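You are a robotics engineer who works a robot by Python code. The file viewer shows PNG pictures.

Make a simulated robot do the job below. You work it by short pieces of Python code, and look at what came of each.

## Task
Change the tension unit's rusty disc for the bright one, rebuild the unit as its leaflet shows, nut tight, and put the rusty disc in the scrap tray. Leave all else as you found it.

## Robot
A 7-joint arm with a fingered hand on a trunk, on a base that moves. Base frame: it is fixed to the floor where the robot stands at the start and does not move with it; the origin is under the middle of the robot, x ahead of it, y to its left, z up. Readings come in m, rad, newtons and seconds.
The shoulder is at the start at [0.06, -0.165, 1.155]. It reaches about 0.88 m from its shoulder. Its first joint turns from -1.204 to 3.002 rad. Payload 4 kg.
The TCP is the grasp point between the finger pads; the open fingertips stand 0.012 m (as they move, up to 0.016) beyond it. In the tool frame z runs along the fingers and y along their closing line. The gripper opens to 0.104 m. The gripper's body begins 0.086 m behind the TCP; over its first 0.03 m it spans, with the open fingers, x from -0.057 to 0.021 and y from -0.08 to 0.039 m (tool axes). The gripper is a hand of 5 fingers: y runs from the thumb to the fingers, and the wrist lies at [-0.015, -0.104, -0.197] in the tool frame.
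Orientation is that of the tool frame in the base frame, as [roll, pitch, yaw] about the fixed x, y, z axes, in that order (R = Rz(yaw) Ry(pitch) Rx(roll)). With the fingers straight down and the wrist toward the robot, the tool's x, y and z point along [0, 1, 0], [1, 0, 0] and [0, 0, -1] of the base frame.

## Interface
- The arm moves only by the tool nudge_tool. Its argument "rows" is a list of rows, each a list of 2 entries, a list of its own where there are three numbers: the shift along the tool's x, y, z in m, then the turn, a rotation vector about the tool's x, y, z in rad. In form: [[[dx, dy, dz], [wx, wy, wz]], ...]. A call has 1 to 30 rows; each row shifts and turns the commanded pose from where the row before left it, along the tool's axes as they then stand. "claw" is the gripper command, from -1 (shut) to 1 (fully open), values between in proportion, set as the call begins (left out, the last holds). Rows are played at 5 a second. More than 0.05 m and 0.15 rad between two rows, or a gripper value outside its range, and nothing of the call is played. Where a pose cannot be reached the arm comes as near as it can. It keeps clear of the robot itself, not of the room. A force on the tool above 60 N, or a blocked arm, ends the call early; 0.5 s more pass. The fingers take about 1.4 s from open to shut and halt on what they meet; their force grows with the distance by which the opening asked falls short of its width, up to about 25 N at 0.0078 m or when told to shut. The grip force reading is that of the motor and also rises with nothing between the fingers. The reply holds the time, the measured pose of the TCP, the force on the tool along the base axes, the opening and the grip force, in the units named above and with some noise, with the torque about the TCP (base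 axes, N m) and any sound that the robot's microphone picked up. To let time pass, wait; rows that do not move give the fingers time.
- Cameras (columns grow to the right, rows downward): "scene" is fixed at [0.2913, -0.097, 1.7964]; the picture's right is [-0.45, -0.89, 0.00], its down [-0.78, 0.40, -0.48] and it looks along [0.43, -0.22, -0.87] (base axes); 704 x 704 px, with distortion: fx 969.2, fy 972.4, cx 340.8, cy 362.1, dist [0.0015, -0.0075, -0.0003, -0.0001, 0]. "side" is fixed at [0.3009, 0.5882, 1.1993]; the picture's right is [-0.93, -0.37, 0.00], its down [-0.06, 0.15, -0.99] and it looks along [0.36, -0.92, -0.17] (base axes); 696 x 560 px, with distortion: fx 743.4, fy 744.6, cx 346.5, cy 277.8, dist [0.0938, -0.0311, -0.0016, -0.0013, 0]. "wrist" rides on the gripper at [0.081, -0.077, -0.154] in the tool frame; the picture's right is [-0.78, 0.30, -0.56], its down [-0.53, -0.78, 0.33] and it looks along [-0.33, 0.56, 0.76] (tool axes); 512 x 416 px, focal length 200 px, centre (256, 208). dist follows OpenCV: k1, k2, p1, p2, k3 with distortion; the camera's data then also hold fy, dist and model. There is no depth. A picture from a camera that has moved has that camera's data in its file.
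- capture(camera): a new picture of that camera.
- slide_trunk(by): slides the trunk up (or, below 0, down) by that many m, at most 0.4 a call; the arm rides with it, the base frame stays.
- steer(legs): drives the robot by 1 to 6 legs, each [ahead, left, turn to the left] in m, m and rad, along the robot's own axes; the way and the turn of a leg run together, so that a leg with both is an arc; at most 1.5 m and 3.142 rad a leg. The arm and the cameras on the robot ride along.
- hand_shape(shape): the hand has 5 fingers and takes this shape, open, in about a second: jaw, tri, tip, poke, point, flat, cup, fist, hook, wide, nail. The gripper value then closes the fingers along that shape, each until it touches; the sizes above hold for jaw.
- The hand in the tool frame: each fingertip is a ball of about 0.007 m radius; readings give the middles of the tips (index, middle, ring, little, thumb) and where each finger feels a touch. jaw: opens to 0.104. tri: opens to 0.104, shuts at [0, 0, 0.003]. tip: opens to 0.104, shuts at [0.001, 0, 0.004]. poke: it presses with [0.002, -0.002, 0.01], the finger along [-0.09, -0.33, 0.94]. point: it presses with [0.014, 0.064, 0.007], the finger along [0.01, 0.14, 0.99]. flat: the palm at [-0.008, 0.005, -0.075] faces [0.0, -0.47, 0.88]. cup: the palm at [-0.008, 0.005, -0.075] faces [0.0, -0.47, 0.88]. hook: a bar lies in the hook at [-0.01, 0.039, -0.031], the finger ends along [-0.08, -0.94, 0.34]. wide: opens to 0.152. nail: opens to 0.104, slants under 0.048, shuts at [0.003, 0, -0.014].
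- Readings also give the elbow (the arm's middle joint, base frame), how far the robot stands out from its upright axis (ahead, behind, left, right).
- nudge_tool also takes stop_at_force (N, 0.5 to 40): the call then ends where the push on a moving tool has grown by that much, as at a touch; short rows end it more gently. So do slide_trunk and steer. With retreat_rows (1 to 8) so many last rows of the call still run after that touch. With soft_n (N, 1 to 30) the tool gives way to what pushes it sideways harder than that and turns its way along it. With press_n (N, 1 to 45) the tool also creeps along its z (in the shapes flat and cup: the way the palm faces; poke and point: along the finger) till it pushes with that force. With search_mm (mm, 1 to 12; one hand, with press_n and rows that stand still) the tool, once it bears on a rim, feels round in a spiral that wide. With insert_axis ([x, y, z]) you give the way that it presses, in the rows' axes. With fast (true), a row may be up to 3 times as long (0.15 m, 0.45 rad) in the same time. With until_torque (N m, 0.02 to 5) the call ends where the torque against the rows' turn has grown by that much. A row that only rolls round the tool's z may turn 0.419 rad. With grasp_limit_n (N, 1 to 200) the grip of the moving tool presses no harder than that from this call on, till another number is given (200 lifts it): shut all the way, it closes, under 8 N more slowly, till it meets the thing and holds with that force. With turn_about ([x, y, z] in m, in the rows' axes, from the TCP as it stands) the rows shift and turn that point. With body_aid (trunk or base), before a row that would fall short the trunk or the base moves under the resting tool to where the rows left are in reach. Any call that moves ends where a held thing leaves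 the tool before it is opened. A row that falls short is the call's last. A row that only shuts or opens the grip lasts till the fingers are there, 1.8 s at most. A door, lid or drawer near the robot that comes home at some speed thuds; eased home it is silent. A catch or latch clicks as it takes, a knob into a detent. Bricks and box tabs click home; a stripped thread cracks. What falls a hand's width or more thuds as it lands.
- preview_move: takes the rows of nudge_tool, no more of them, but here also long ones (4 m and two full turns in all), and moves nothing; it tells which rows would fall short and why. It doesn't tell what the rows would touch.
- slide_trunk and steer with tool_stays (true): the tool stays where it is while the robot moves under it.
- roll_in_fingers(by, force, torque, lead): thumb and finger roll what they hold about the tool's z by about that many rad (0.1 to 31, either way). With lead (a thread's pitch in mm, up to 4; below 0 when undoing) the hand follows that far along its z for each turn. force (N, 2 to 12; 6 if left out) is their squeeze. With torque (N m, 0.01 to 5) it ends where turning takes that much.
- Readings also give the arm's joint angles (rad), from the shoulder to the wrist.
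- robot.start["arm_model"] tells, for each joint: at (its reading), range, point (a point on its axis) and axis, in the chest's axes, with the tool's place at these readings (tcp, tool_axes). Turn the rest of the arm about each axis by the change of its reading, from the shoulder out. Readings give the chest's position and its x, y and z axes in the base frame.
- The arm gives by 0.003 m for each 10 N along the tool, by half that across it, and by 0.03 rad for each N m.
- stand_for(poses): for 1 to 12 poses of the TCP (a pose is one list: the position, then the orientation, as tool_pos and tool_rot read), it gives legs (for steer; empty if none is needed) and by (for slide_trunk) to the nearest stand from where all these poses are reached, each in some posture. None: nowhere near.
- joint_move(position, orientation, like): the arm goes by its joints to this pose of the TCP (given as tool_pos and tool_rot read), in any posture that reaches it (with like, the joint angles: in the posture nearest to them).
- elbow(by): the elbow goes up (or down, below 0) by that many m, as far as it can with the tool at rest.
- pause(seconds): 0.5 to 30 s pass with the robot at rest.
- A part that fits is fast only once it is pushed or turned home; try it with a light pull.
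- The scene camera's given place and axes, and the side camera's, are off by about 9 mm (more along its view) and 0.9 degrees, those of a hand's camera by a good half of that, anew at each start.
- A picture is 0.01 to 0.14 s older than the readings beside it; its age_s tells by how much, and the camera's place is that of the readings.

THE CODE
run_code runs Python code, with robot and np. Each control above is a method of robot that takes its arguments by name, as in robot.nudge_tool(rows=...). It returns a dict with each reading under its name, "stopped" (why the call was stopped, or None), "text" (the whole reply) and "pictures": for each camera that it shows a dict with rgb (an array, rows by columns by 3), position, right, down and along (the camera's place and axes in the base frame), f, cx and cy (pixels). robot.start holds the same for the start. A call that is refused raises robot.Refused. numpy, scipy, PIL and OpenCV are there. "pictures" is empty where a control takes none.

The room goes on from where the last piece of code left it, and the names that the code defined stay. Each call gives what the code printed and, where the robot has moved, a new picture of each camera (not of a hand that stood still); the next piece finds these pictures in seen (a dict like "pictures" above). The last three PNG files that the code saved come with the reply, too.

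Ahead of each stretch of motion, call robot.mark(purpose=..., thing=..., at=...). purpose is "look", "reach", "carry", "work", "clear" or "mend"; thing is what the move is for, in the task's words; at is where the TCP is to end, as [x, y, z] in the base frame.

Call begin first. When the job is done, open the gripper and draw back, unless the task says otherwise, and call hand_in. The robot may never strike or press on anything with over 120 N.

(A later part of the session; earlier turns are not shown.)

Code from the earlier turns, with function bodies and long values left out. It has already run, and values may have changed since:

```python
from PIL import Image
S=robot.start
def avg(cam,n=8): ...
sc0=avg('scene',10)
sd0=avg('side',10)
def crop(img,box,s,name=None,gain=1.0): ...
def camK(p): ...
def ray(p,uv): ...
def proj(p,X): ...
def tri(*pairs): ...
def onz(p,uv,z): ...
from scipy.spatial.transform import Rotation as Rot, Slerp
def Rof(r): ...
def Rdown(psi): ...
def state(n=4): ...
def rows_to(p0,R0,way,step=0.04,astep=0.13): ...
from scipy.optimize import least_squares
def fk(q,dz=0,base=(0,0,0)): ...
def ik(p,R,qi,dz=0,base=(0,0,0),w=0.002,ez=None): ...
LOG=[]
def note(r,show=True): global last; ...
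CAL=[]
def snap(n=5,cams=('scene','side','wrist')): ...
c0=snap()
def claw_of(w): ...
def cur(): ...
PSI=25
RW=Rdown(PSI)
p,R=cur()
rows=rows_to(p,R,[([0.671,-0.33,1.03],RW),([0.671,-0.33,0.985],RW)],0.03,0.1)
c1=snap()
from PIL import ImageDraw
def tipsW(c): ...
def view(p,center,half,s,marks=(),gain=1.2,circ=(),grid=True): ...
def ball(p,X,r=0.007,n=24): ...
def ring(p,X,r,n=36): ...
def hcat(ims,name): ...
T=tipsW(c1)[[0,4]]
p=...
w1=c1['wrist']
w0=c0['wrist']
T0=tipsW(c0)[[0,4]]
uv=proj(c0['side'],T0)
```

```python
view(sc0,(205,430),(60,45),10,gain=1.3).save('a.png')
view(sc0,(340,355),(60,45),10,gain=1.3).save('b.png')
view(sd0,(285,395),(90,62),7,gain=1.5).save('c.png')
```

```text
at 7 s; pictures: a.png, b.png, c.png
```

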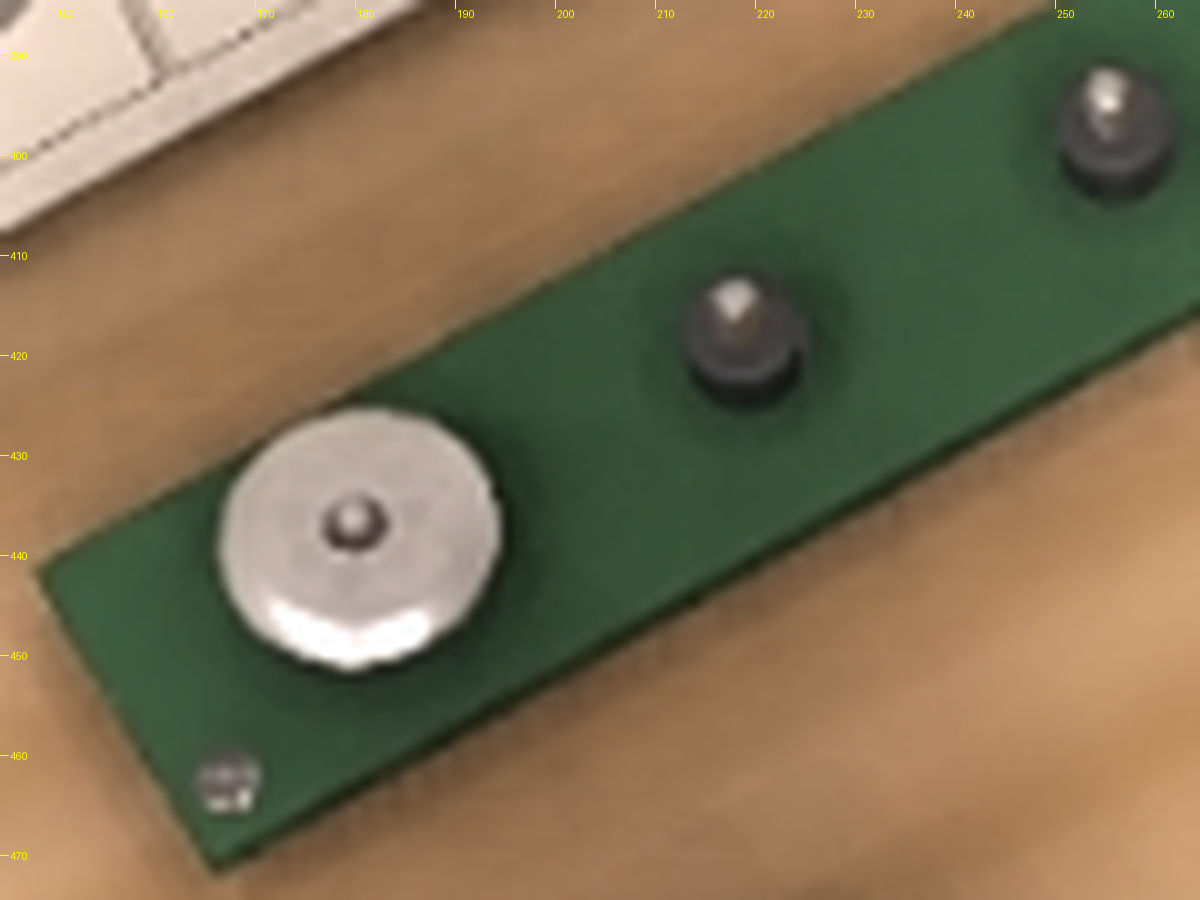

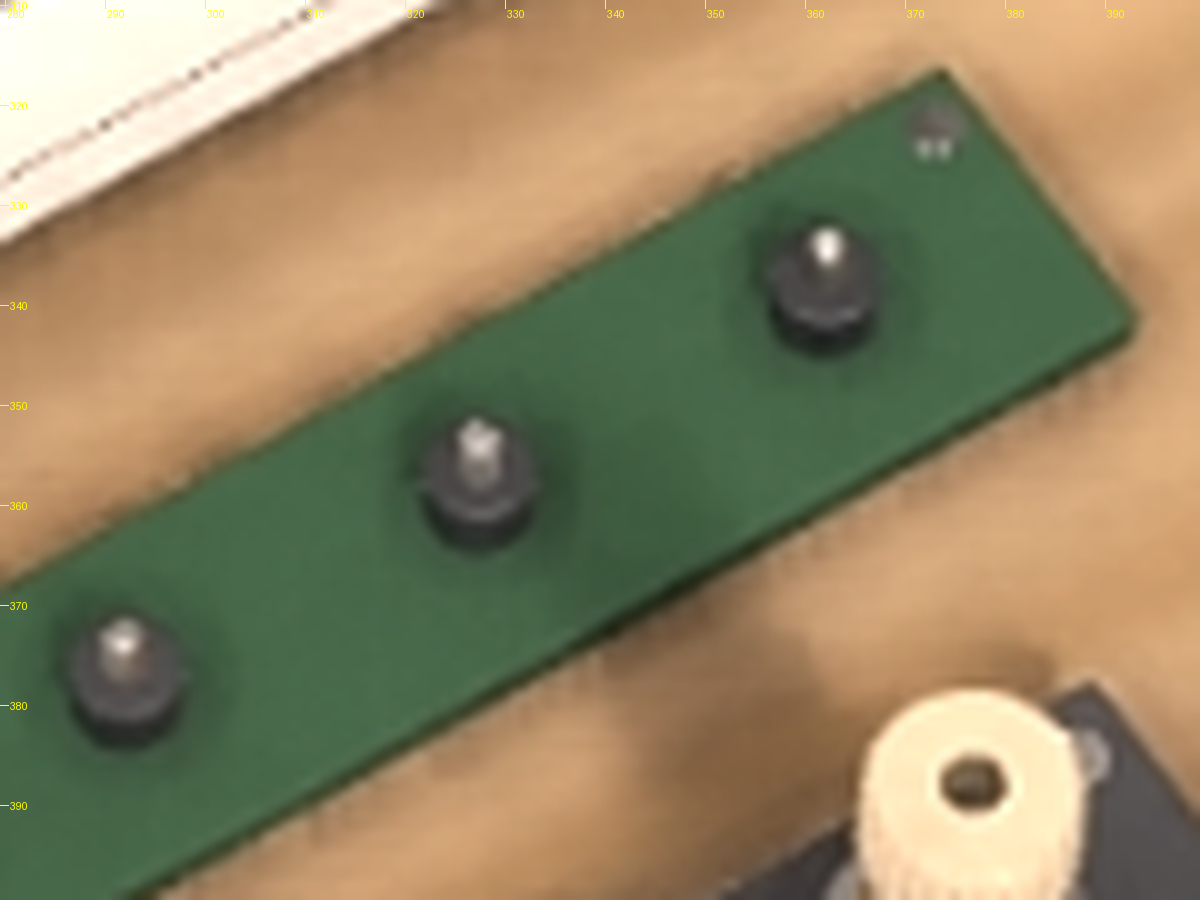

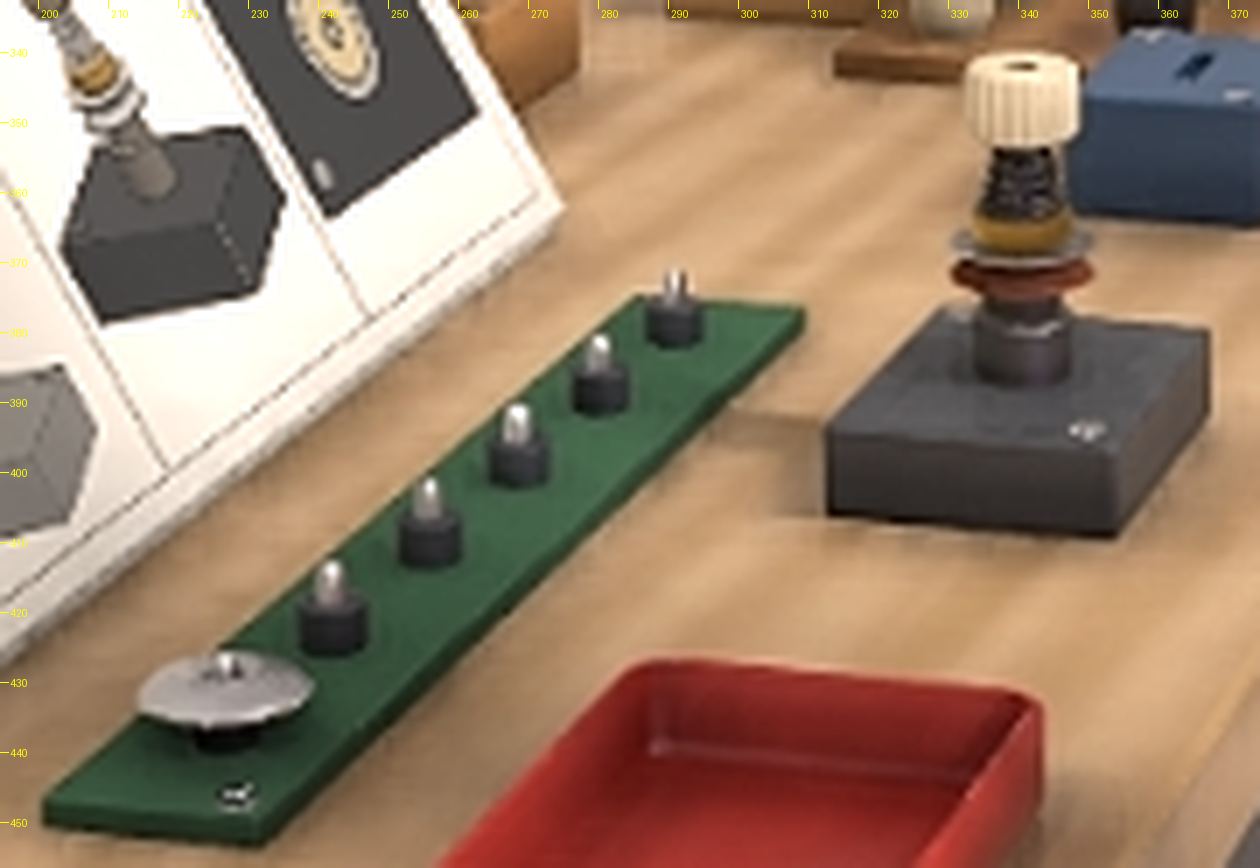

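```python
view(sc0,(375,420),(50,48),11,gain=1.3).save('a.png')
view(w1,(260,305),(85,80),7,gain=1.3).save('b.png')
view(sc0,(517,318),(42,38),11,gain=1.3).save('c.png')
```

```text
at 7 s; pictures: a.png, b.png, c.png
```

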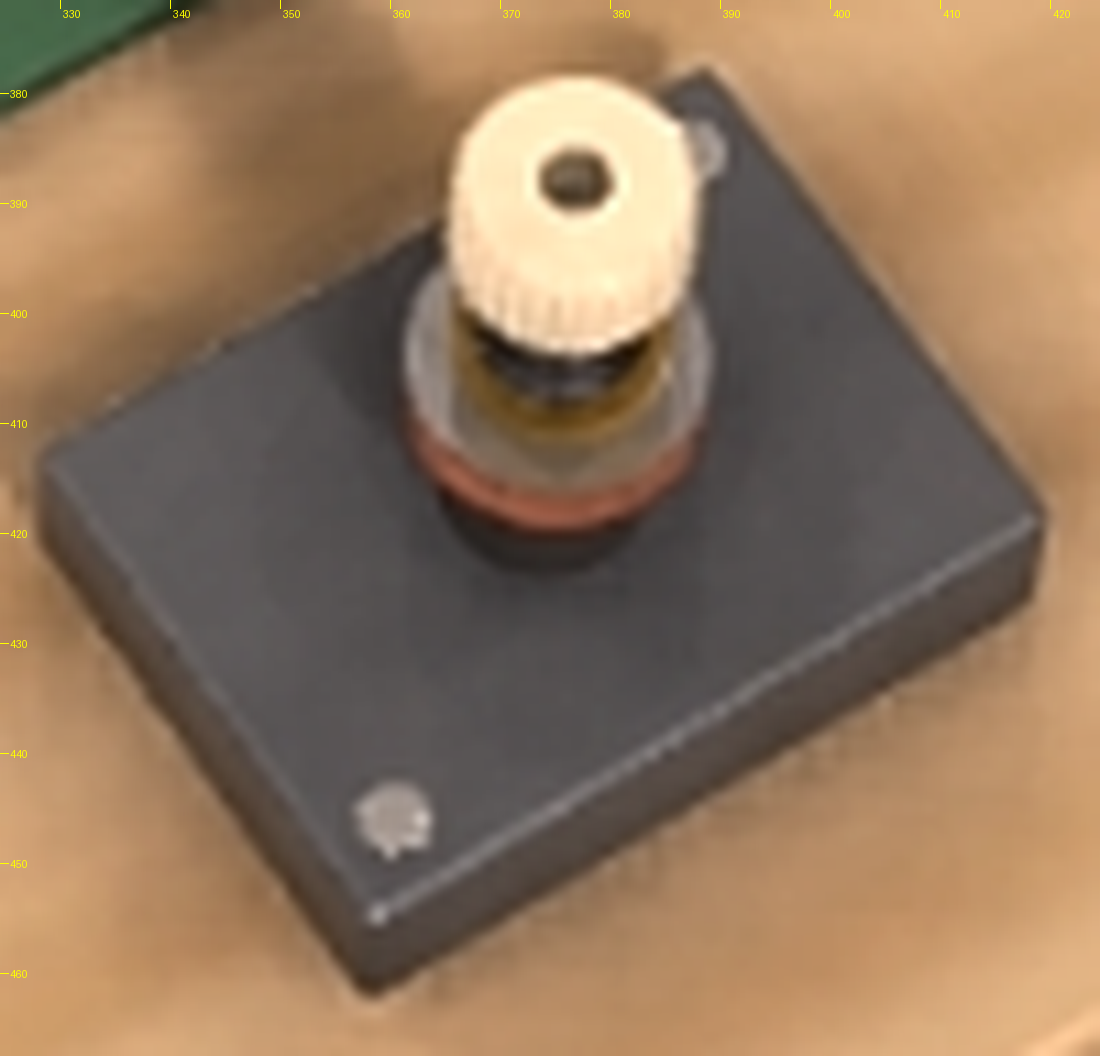

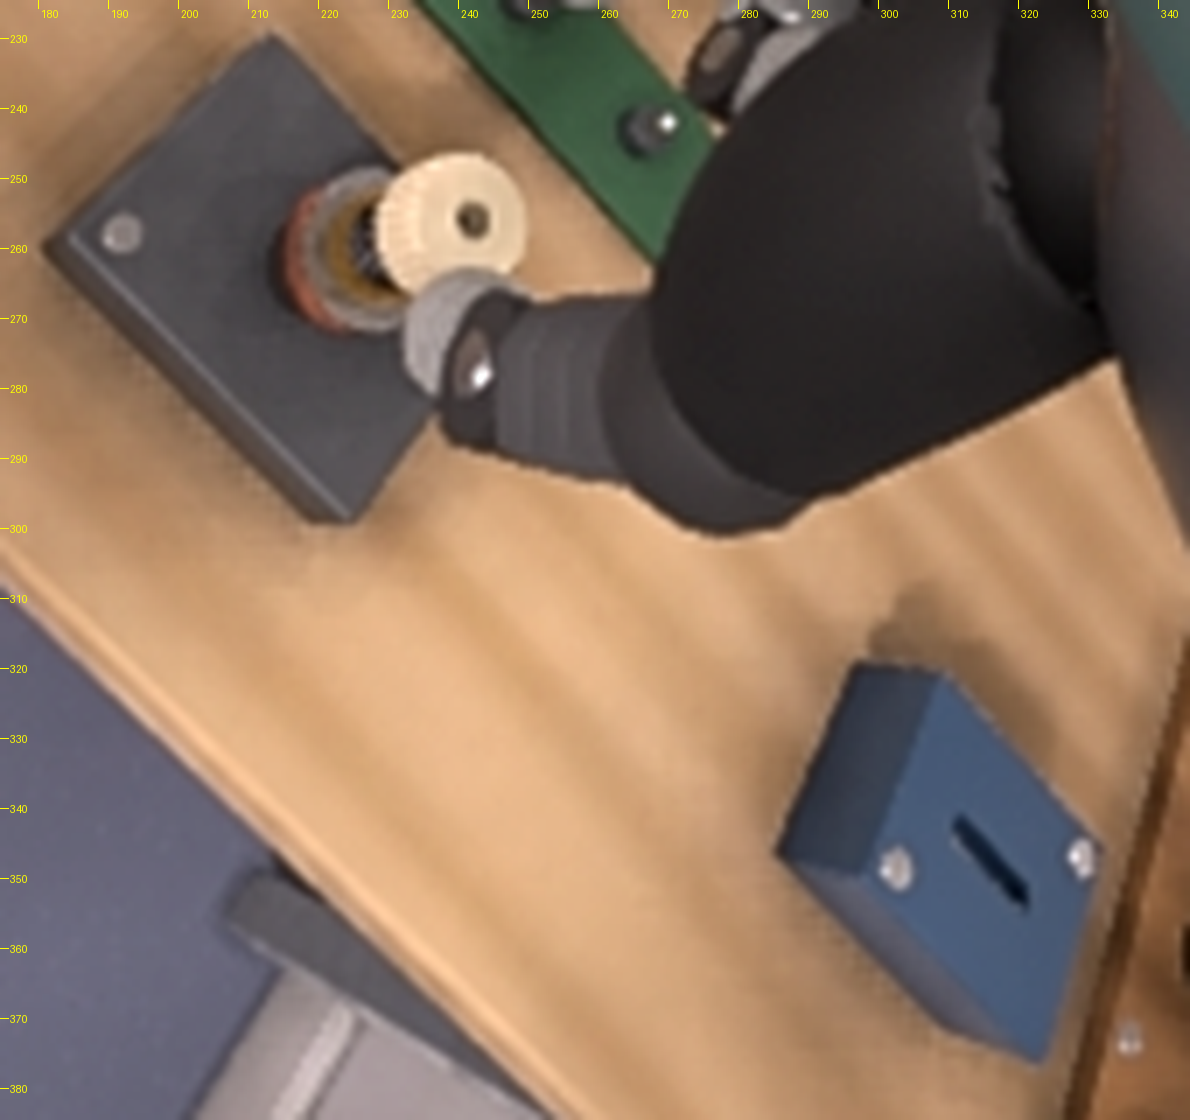

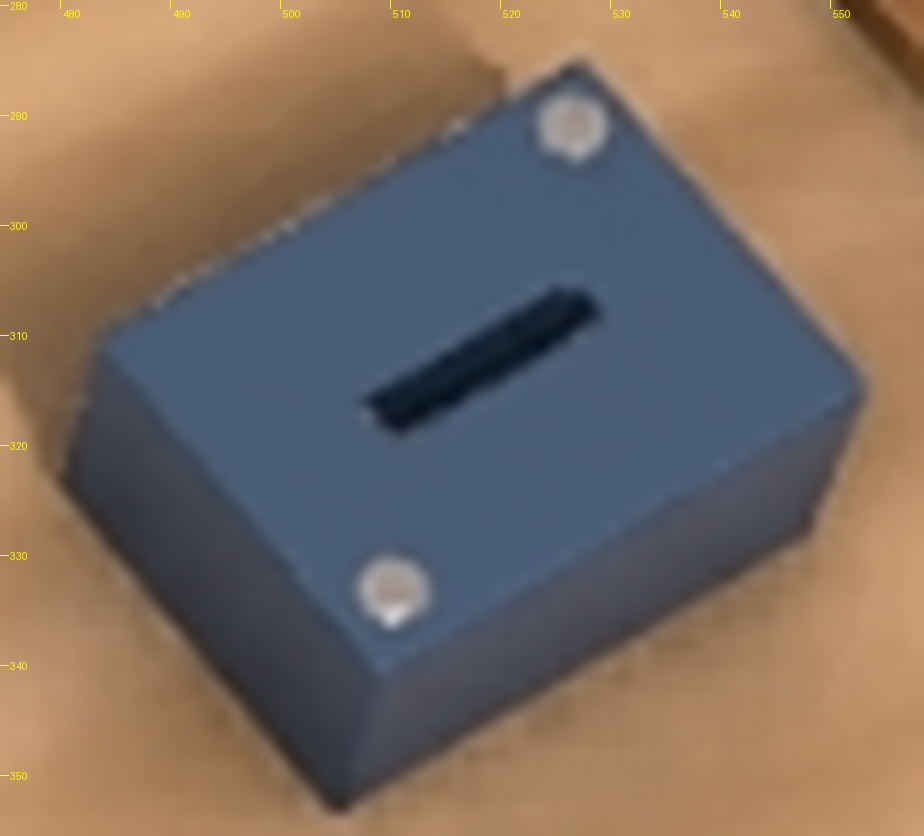

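```python
OBS={
'scene':{'rFL':(148.1,441.5),'rNLb':(166.2,472.1),'rs':(167.3,462.7),'dh':(180.0,436.9),'dc':(180.5,438.4),'p2':(219.0,418.7),'p3':(255.9,398.2),'p4':(292.2,377.8),'p5':(327.5,358.0),'p6':(361.8,338.7),'rFR':(373.7,316.1),'rNR':(393.5,341.1),'nut':(376.8,387.8),'bs':(360.3,445.9),'bB':(358.9,454.5),'bC':(418.7,418.5),'bA':(328.7,413.3),'un':(510.2,333.1),'uf':(526.6,291.0),'us':(518.3,312.2)},
'side':{'rFL':(200.5,447.1),'rNLb':(232.1,453.4),'rs':(228.2,446.2),'dh':(226.8,428.4),'dc':(226.8,431.1),'p2':(242.1,421.9),'p3':(255.9,409.5),'p4':(268.5,398.4),'p5':(280.2,388.1),'p6':(290.9,378.6),'rFR':(285.6,374.6),'rNR':(309.6,376.8),'nut':(340.6,341.9),'bs':(349.8,394.1),'bA':(312.6,393.6),'bC':(367.2,379.8),'un':(371.2,346.4),'uf':(358.6,337.6),'us':(365.2,342.1)},
1:{'rFL':(169.9,121.4),'rs':(155.8,130.4),'dh':(175.4,135.1),'dc':(174.9,136.9),'p2':(194.4,160.6),'p3':(213.8,182.6),'p4':(232.3,203.4),'p6':(267.0,243.1),'nut':(242.0,255.8),'bs':(191.9,257.8),'bB':(184.5,258.2),'bC':(224.6,298.8),'bA':(213.4,229.4),'un':(302.5,348.6),'uf':(329.1,347.1),'us':(315.9,347.6)},
0:{'rFL':(191.8,197.2),'rs':(189.2,208.3),'dh':(200.5,206.4),'dc':(200.0,206.7),'p2':(214.3,214.0),'p3':(227.7,220.5),'p4':(240.5,226.7),'p5':(252.5,232.6),'p6':(263.8,238.2),'rNR':(268.6,247.2),'nut':(260.3,256.0),'bs':(236.7,263.0)}}
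# fingertip observations: (snap index, camera, finger, uv, sigma)
TOBS=[(1,'side',0,(322.4,312.9),.4),(1,'side',4,(364.2,310.6),.4),(1,'scene',0,(347.3,364.4),.5),(1,'wrist',0,(258.2,218.8),.5),(1,'wrist',4,(241.4,272.0),.7),(0,'side',0,(330.6,123.4),.4),(0,'side',4,(437.0,120.3),.4)]
for c in CAL:
    K,d,Rw,cw=camK(c['wrist']); print(c['R'].T@(cw-c['p']),(Rw@c['R']).round(4).tolist())
K,d,Rw,cw=camK(c1['wrist']); MNT_t=c1['R'].T@(cw-c1['p']); MNT_R=Rw@c1['R']
def adj(p,x):
    K,d,R,c=camK(p); R2=Rot.from_rotvec(x[3:6]).as_matrix()@R
    q=dict(p); q['position']=c+R.T@x[:3]; q['right'],q['down'],q['along']=R2; return q
def toolpose(c):
    K,d,Rw,cw=camK(c['wrist']); R=Rw.T@MNT_R; return cw-R@MNT_t,R
def wcam(c,xw,xt):
    K,d,Rw,cw=camK(c['wrist']); p,R=toolpose(c); dR=Rot.from_rotvec(xt[3:]).as_matrix()
    q=dict(c['wrist']); q['position']=p+xt[:3]+dR@(cw-p); q['right'],q['down'],q['along']=Rw@dR.T
    return adj(q,xw),p+xt[:3],dR@R
def solve(verbose=True):
    global XS,LM,XT
    names=sorted({k for o in OBS.values() for k in o})
    ids=sorted({k for k in OBS if isinstance(k,int)}|{t[0] for t in TOBS})
    X0=[]
    for n in names:
        prs=[((sc0 if k=='scene' else sd0 if k=='side' else CAL[k]['wrist']),o[n]) for k,o in OBS.items() if n in o]
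        X0.append(LM[n] if 'LM' in globals() and n in LM else tri(*prs)[0])
    x0=np.concatenate([np.zeros(18+6*len(ids)),np.ravel(X0)])
    def unpack(x):
        return {'scene':x[:6],'side':x[6:12],'wrist':x[12:18]},{i:x[18+6*j:24+6*j] for j,i in enumerate(ids)},dict(zip(names,x[18+6*len(ids):].reshape(-1,3)))
    def res(x,lab=False):
        xs,xt,L=unpack(x); r=[];lb=[]
        for k,f in (('scene',1),('side',1),('wrist',.55)):
            r.append(xs[k]/(f*np.array([.005,.005,.008,.009,.009,.009]))); lb.append(k)
        cams={'scene':adj(sc0,xs['scene']),'side':adj(sd0,xs['side'])};tp={}
        for i in ids:
            r.append(xt[i]/np.array([.0003]*3+[.0012]*3)); lb.append(('pose',i))
            cams[i],a,b=wcam(CAL[i],xs['wrist'],xt[i]); tp[i]=(a,b)
        for k,o in OBS.items():
            ns=list(o); e=(np.atleast_2d(proj(cams[k],[L[n] for n in ns]))-np.array([o[n] for n in ns]))/0.3
            for n,ee in zip(ns,e): r.append(ee); lb.append((k,n))
        for i,cam,f,uv,s in TOBS:
            X=tp[i][0]+tp[i][1]@CAL[i]['tips'][f]
            r.append((proj(cams[i if cam=='wrist' else cam],X)-uv)/s); lb.append((i,cam,f))
        pg=np.array([L['p%d'%i] for i in range(2,7)])
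        r.append(np.diff(pg,2,axis=0).ravel()/0.0001); lb.append('line')
        r.append(np.array([pg[0,2]-pg[4,2],L['rFL'][2]-L['rFR'][2],L['rNR'][2]-L['rFR'][2],L['un'][2]-L['uf'][2],L['bB'][2]-L['bC'][2]])/0.0002); lb.append('level')
        p1=2*pg[0]-pg[1]; r.append((L['dc'][:2]-p1[:2])/0.0006); r.append((L['dc'][:2]-L['dh'][:2])/0.0003); lb+=['d1','d2']
        return (r,lb) if lab else np.concatenate(r)
    s=least_squares(res,x0,x_scale=0.001,loss='soft_l1',f_scale=1.5)
    XS,XT,LM=unpack(s.x)
    C=np.linalg.inv(s.jac.T@s.jac); sd=unpack(np.sqrt(np.diag(C)))[2]
    if verbose:
        print('cost',s.cost,len(s.fun)-len(s.x),XS,XT)
        for r_,l in zip(*res(s.x,True)):
            if np.abs(r_).max()>1.8: print('  big',l,r_.round(1))
        for n in names: print(n,LM[n],(sd[n]*1000).round(2))
solve()
```

```text
[ 0.081  -0.0765 -0.154 ] [[-0.7763, 0.297, -0.556], [-0.5353, -0.7764, 0.3326], [-0.3329, 0.5558, 0.7617]]
[ 0.0816 -0.0761 -0.1534] [[-0.7751, 0.2958, -0.5583], [-0.5348, -0.7778, 0.3303], [-0.3365, 0.5546, 0.7611]]
cost 27.621401898760023 106 {'scene': array([-0.0013, -0.0031, -0.002 , -0.0069, -0.0091,  0.0111]), 'side': array([ 0.0016,  0.0025, -0.0045,  0.0032,  0.0031, -0.0062]), 'wrist': array([ 0.0012,  0.0029, -0.0005,  0.0025, -0.0071, -0.0025])} {0: array([ 0.0001, -0.0002,  0.0001, -0.0008, -0.0007, -0.001 ]), 1: array([-0.0001,  0.0001, -0.0001,  0.0005,  0.0004,  0.0007])}
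  big ('side', 'rs') [1.9 1.1]
  big (0, 'rs') [ 1.5 -1.9]
  big (0, 'side', 0) [0.2 2. ]
bA [ 0.7065 -0.3034  0.8676] [0.7  0.66 0.88]
bB [ 0.6492 -0.3104  0.8681] [0.72 0.65 0.93]
bC [ 0.6579 -0.3869  0.8681] [0.71 0.76 0.91]
bs [ 0.6568 -0.3159  0.8689] [0.66 0.66 0.85]
dc [ 0.7511 -0.1505  0.8637] [0.9  0.83 0.93]
dh [ 0.7511 -0.1505  0.8673] [0.9  0.83 0.9 ]
nut [ 0.6819 -0.3453  0.9327] [0.61 0.6  0.77]
p2 [ 0.7567 -0.1964  0.8587] [0.83 0.76 0.87]
p3 [ 0.762  -0.2424  0.8587] [0.76 0.71 0.86]
p4 [ 0.7672 -0.2884  0.8587] [0.73 0.7  0.86]
p5 [ 0.7725 -0.3345  0.8587] [0.74 0.73 0.87]
p6 [ 0.7777 -0.3805  0.8587] [0.79 0.79 0.87]
rFL [ 0.7677 -0.1186  0.854 ] [1.02 0.92 0.92]
rFR [ 0.8007 -0.408   0.854 ] [0.93 0.97 0.92]
rNLb [ 0.7282 -0.1231  0.85  ] [1.01 0.93 0.96]
rNR [ 0.7614 -0.4125  0.854 ] [0.85 0.92 0.93]
rs [ 0.7353 -0.1279  0.8555] [0.99 0.9  0.98]
uf [ 0.7404 -0.5718  0.8791] [1.15 1.39 0.98]
un [ 0.7007 -0.5256  0.8791] [0.99 1.2  0.97]
us [ 0.7202 -0.5482  0.8789] [1.07 1.32 1.06]
at 7 s; pictures: none, as the robot has not moved
```

```python
def cams(c=None):
    o={'scene':adj(c['scene'] if c and 'scene' in c else sc0,XS['scene']),'side':adj(c['side'] if c and 'side' in c else sd0,XS['side'])}
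    if c and 'wrist' in c: o['wrist']=adj(c['wrist'],XS['wrist'])
    return o
POST=LM['nut'][:2].copy()
C=cams(c1); C0=cams()
model=[(0.9327,0.0105),(0.9185,0.0112),(0.9015,0.0098),(0.8975,0.014),(0.8905,0.014),(0.868,0.0097)]
ims=[]
for p,s,h in ((C0['side'],18,(16,30)),(C['wrist'],18,(24,30))):
    ims.append(view(p,proj(p,[*POST,0.902]),h,s,circ=[ring(p,[*POST,z],r) for z,r in model],gain=1.5))
hcat(ims,'a.png')
p=C0['side']
for z in np.arange(0.865,0.94,0.005): print(round(z,3),proj(p,[*POST,z]).round(1),end='; ')
p=C0['scene']; view(p,proj(p,[*POST,0.905]),(22,30),18,circ=[ring(p,[*POST,z],r) for z,r in model],gain=1.3).save('b.png')
```

```text
0.865 [340.9 388.4]; 0.87 [340.8 385. ]; 0.875 [340.8 381.6]; 0.88 [340.8 378.2]; 0.885 [340.8 374.8]; 0.89 [340.7 371.3]; 0.895 [340.7 367.9]; 0.9 [340.7 364.5]; 0.905 [340.7 361. ]; 0.91 [340.6 357.6]; 0.915 [340.6 354.1]; 0.92 [340.6 350.7]; 0.925 [340.6 347.2]; 0.93 [340.5 343.7]; 0.935 [340.5 340.3];
at 7 s; pictures: a.png, b.png
```

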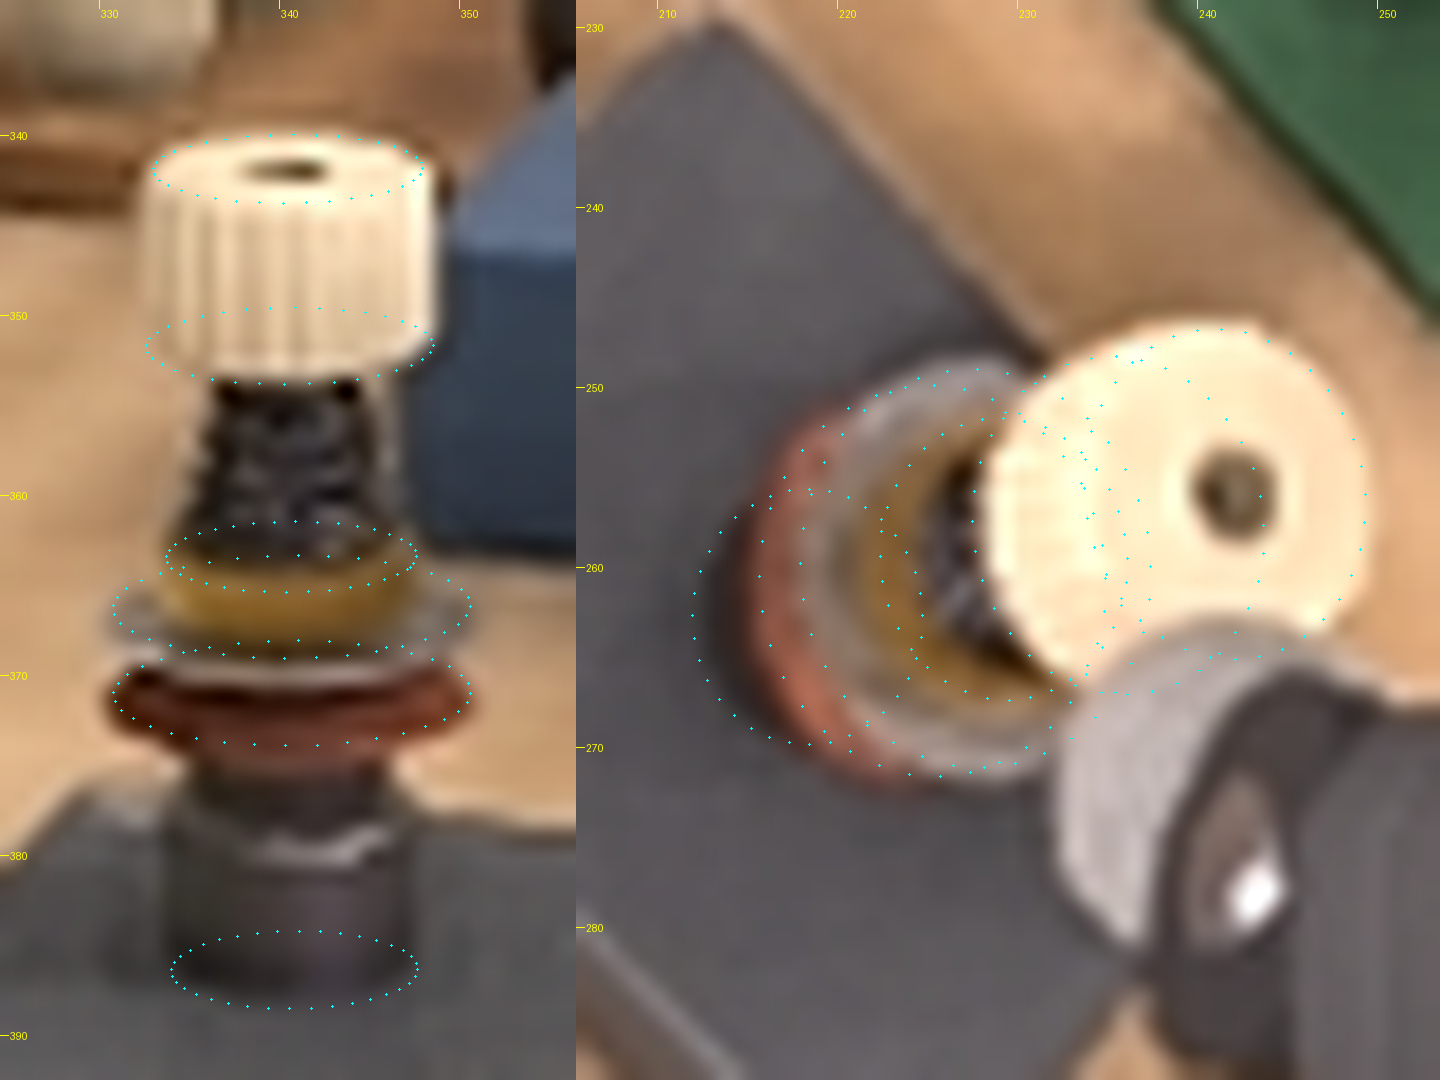

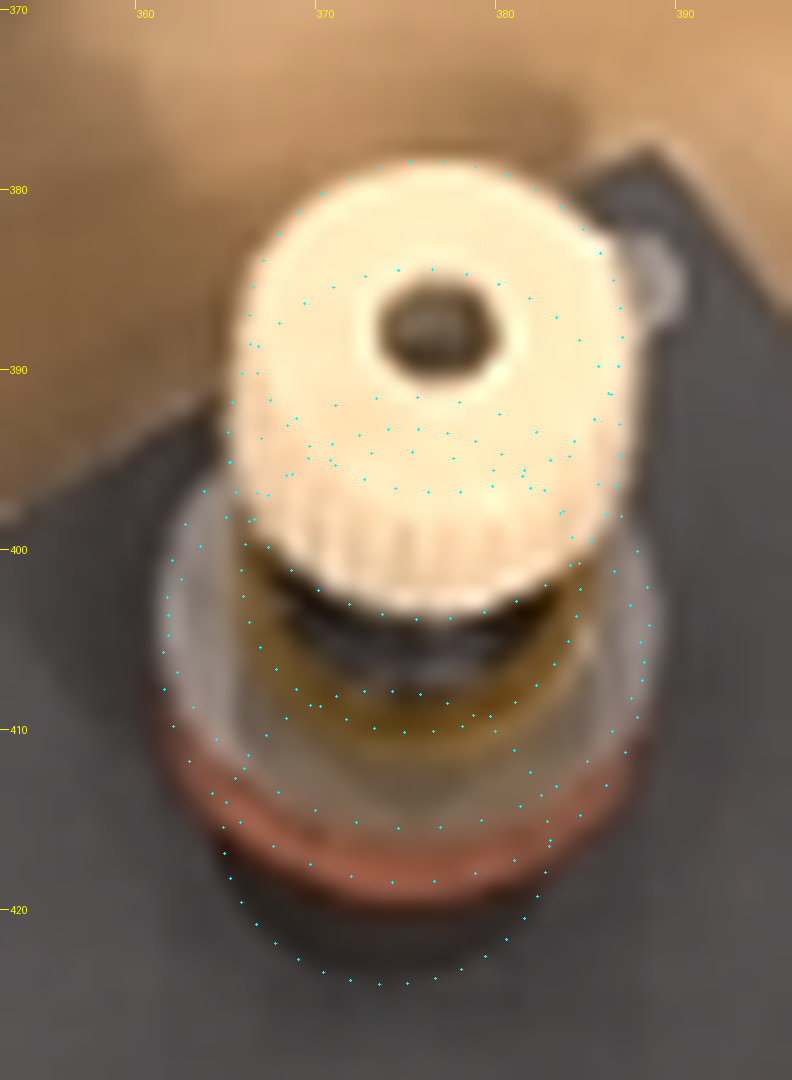

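```python
MOUNTS=[]
def note(r,show=True):
    global last
    last=r; LOG.append({k:v for k,v in r.items() if k!='pictures'})
    if show:
        skip=('trunk travel','robot x, y','stands out','chest','elbow','shape')
        print('\n'.join(l for l in r['text'].split('\n') if not l.startswith(skip)))
        if r['stopped']: print('STOPPED:',r['stopped'])
    return r
def go(way,step=0.03,astep=0.1,show=True,**kw):
    p,R=cur()
    way=[(w if isinstance(w,tuple) else (w,RW)) for w in way]
    return note(robot.nudge_tool(rows=rows_to(p,R,way,step,astep),**kw),show)
GOFF=np.array([0.0007,-0.0005,0.0035])
def tcp_for(X,R=None): return np.array(X)-(RW if R is None else R)@GOFF
g=tcp_for([*POST,0.926])
robot.mark(purpose='reach',thing="the tension unit's nut",at=g.tolist())
r=go([g+[0,0,0.025],g],step=0.015,stop_at_force=6)
print(g)
c2=snap()
def look(c,X,name='a.png',extra=(),h=(26,26),s=9,gain=1.35,which=('side','scene','wrist'),tips=True):
    Cc=cams(c); T=tipsW(c)[[0,4]]; ims=[]
    for k in which:
        p=Cc[k]
        circ=[ring(p,x,r) for x,r in extra]
        if tips: circ+=[ball(p,T[0],0.0065),ball(p,T[1],0.0073)]
        ims.append(view(p,proj(p,X),h,s,circ=circ,gain=gain))
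    hcat(ims,name)
look(c2,[*POST,0.925],h=(32,32),s=8)
```

```text
time_s: 10.2
tool_pos: [0.6814, -0.3453, 0.9302]
tool_rot: [3.141, 0.003, 2.011]
force: [-0.5, -0.5, -0.6]
torque: [0.02, 0.06, 0.04]
opening: 0.041
grasp_force: 0.1
fingertips: [[0.0014, 0.0271, 0.0039], [-0.0092, -0.0029, -0.047], [-0.0253, -0.0069, -0.0551], [-0.0357, -0.0078, -0.0606], [-0.0001, -0.0289, 0.0031]]
joint angles: [1.557, 0.846, -1.641, 1.958, -2.075, 1.021, -2.321]
joints allow a turn about the tool's z of: [5.76, -0.349]
[ 0.6826 -0.3457  0.9295]
at 10 s; pictures: scene, wrist, side, a.png
```

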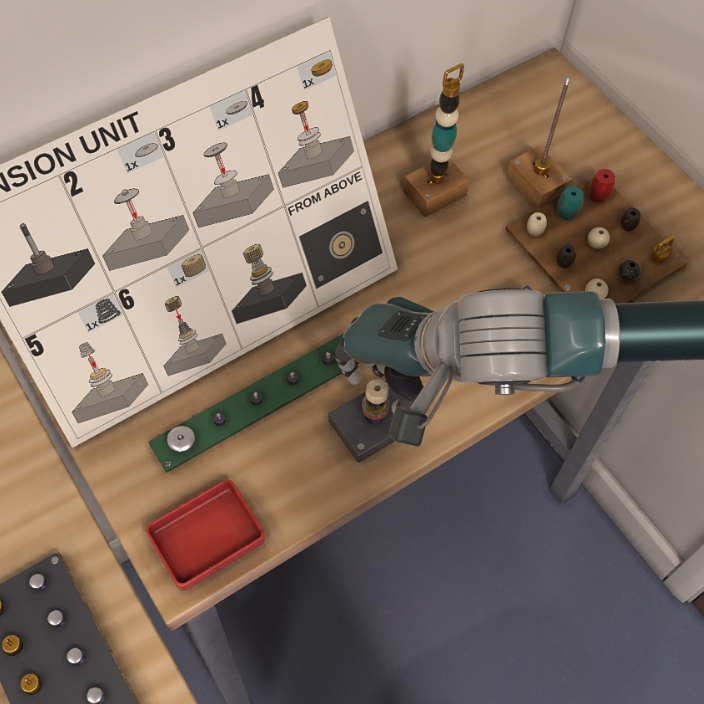

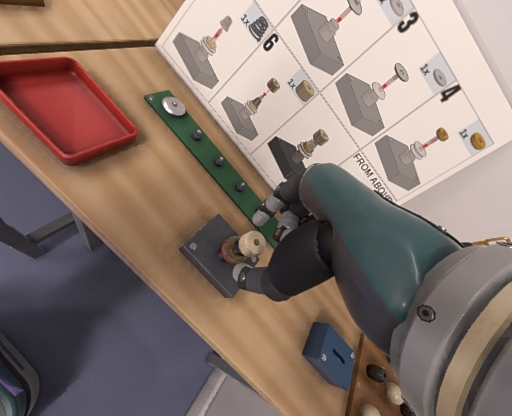

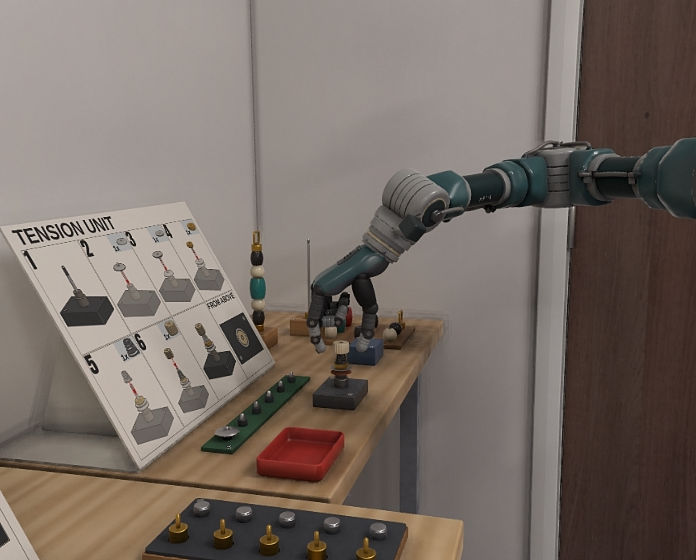

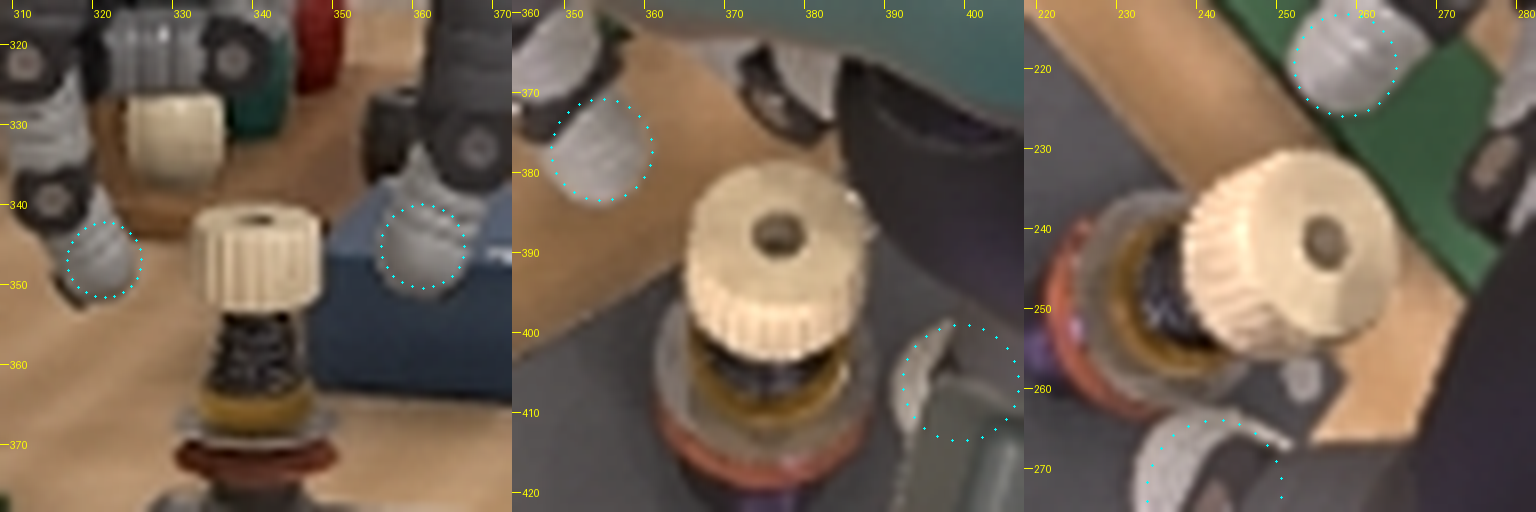

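```python
for c in CAL+[{'wrist':S['pictures']['wrist'],'p':np.array(S['tool_pos']),'R':Rof(S['tool_rot'])}]:
    K,d,Rw,cw=camK(c['wrist']); print((c['R'].T@(cw-c['p'])).round(5),Rot.from_matrix(MNT_R.T@Rw@c['R']).as_rotvec())
w=cams(c2)['wrist']
names=list(LM)
uv=proj(w,[LM[n] for n in names])
print(dict(zip(names,uv.round(1).tolist())))
view(w,(205,160),(70,75),8,uv,gain=1.2).save('a.png')
view(w,(225,255),(52,48),11,uv,gain=1.3).save('b.png')
view(w,(330,355),(35,38),11,uv,gain=1.3).save('c.png')
```

```text
[ 0.081  -0.0765 -0.154 ] [ 0.0007 -0.0032  0.002 ]
[ 0.0816 -0.0761 -0.1534] [ 0.  0. -0.]
[ 0.0822 -0.0761 -0.1532] [ 0.0022 -0.0012  0.0001]
[ 0.0817 -0.0783 -0.1542] [ 0.002  -0.001   0.0017]
{'bA': [218.4, 213.7], 'bB': [183.6, 246.1], 'bC': [231.8, 296.6], 'bs': [192.8, 245.8], 'dc': [173.5, 105.5], 'dh': [174.1, 103.5], 'nut': [255.9, 241.9], 'p2': [196.0, 135.5], 'p3': [218.2, 161.7], 'p4': [239.4, 186.7], 'p5': [259.6, 210.6], 'p6': [278.8, 233.3], 'rFL': [168.1, 89.5], 'rFR': [293.8, 239.7], 'rNLb': [143.1, 97.7], 'rNR': [283.3, 257.2], 'rs': [151.1, 97.1], 'uf': [352.0, 354.5], 'un': [323.4, 356.7], 'us': [338.0, 355.5]}
at 10 s; pictures: a.png, b.png, c.png
```

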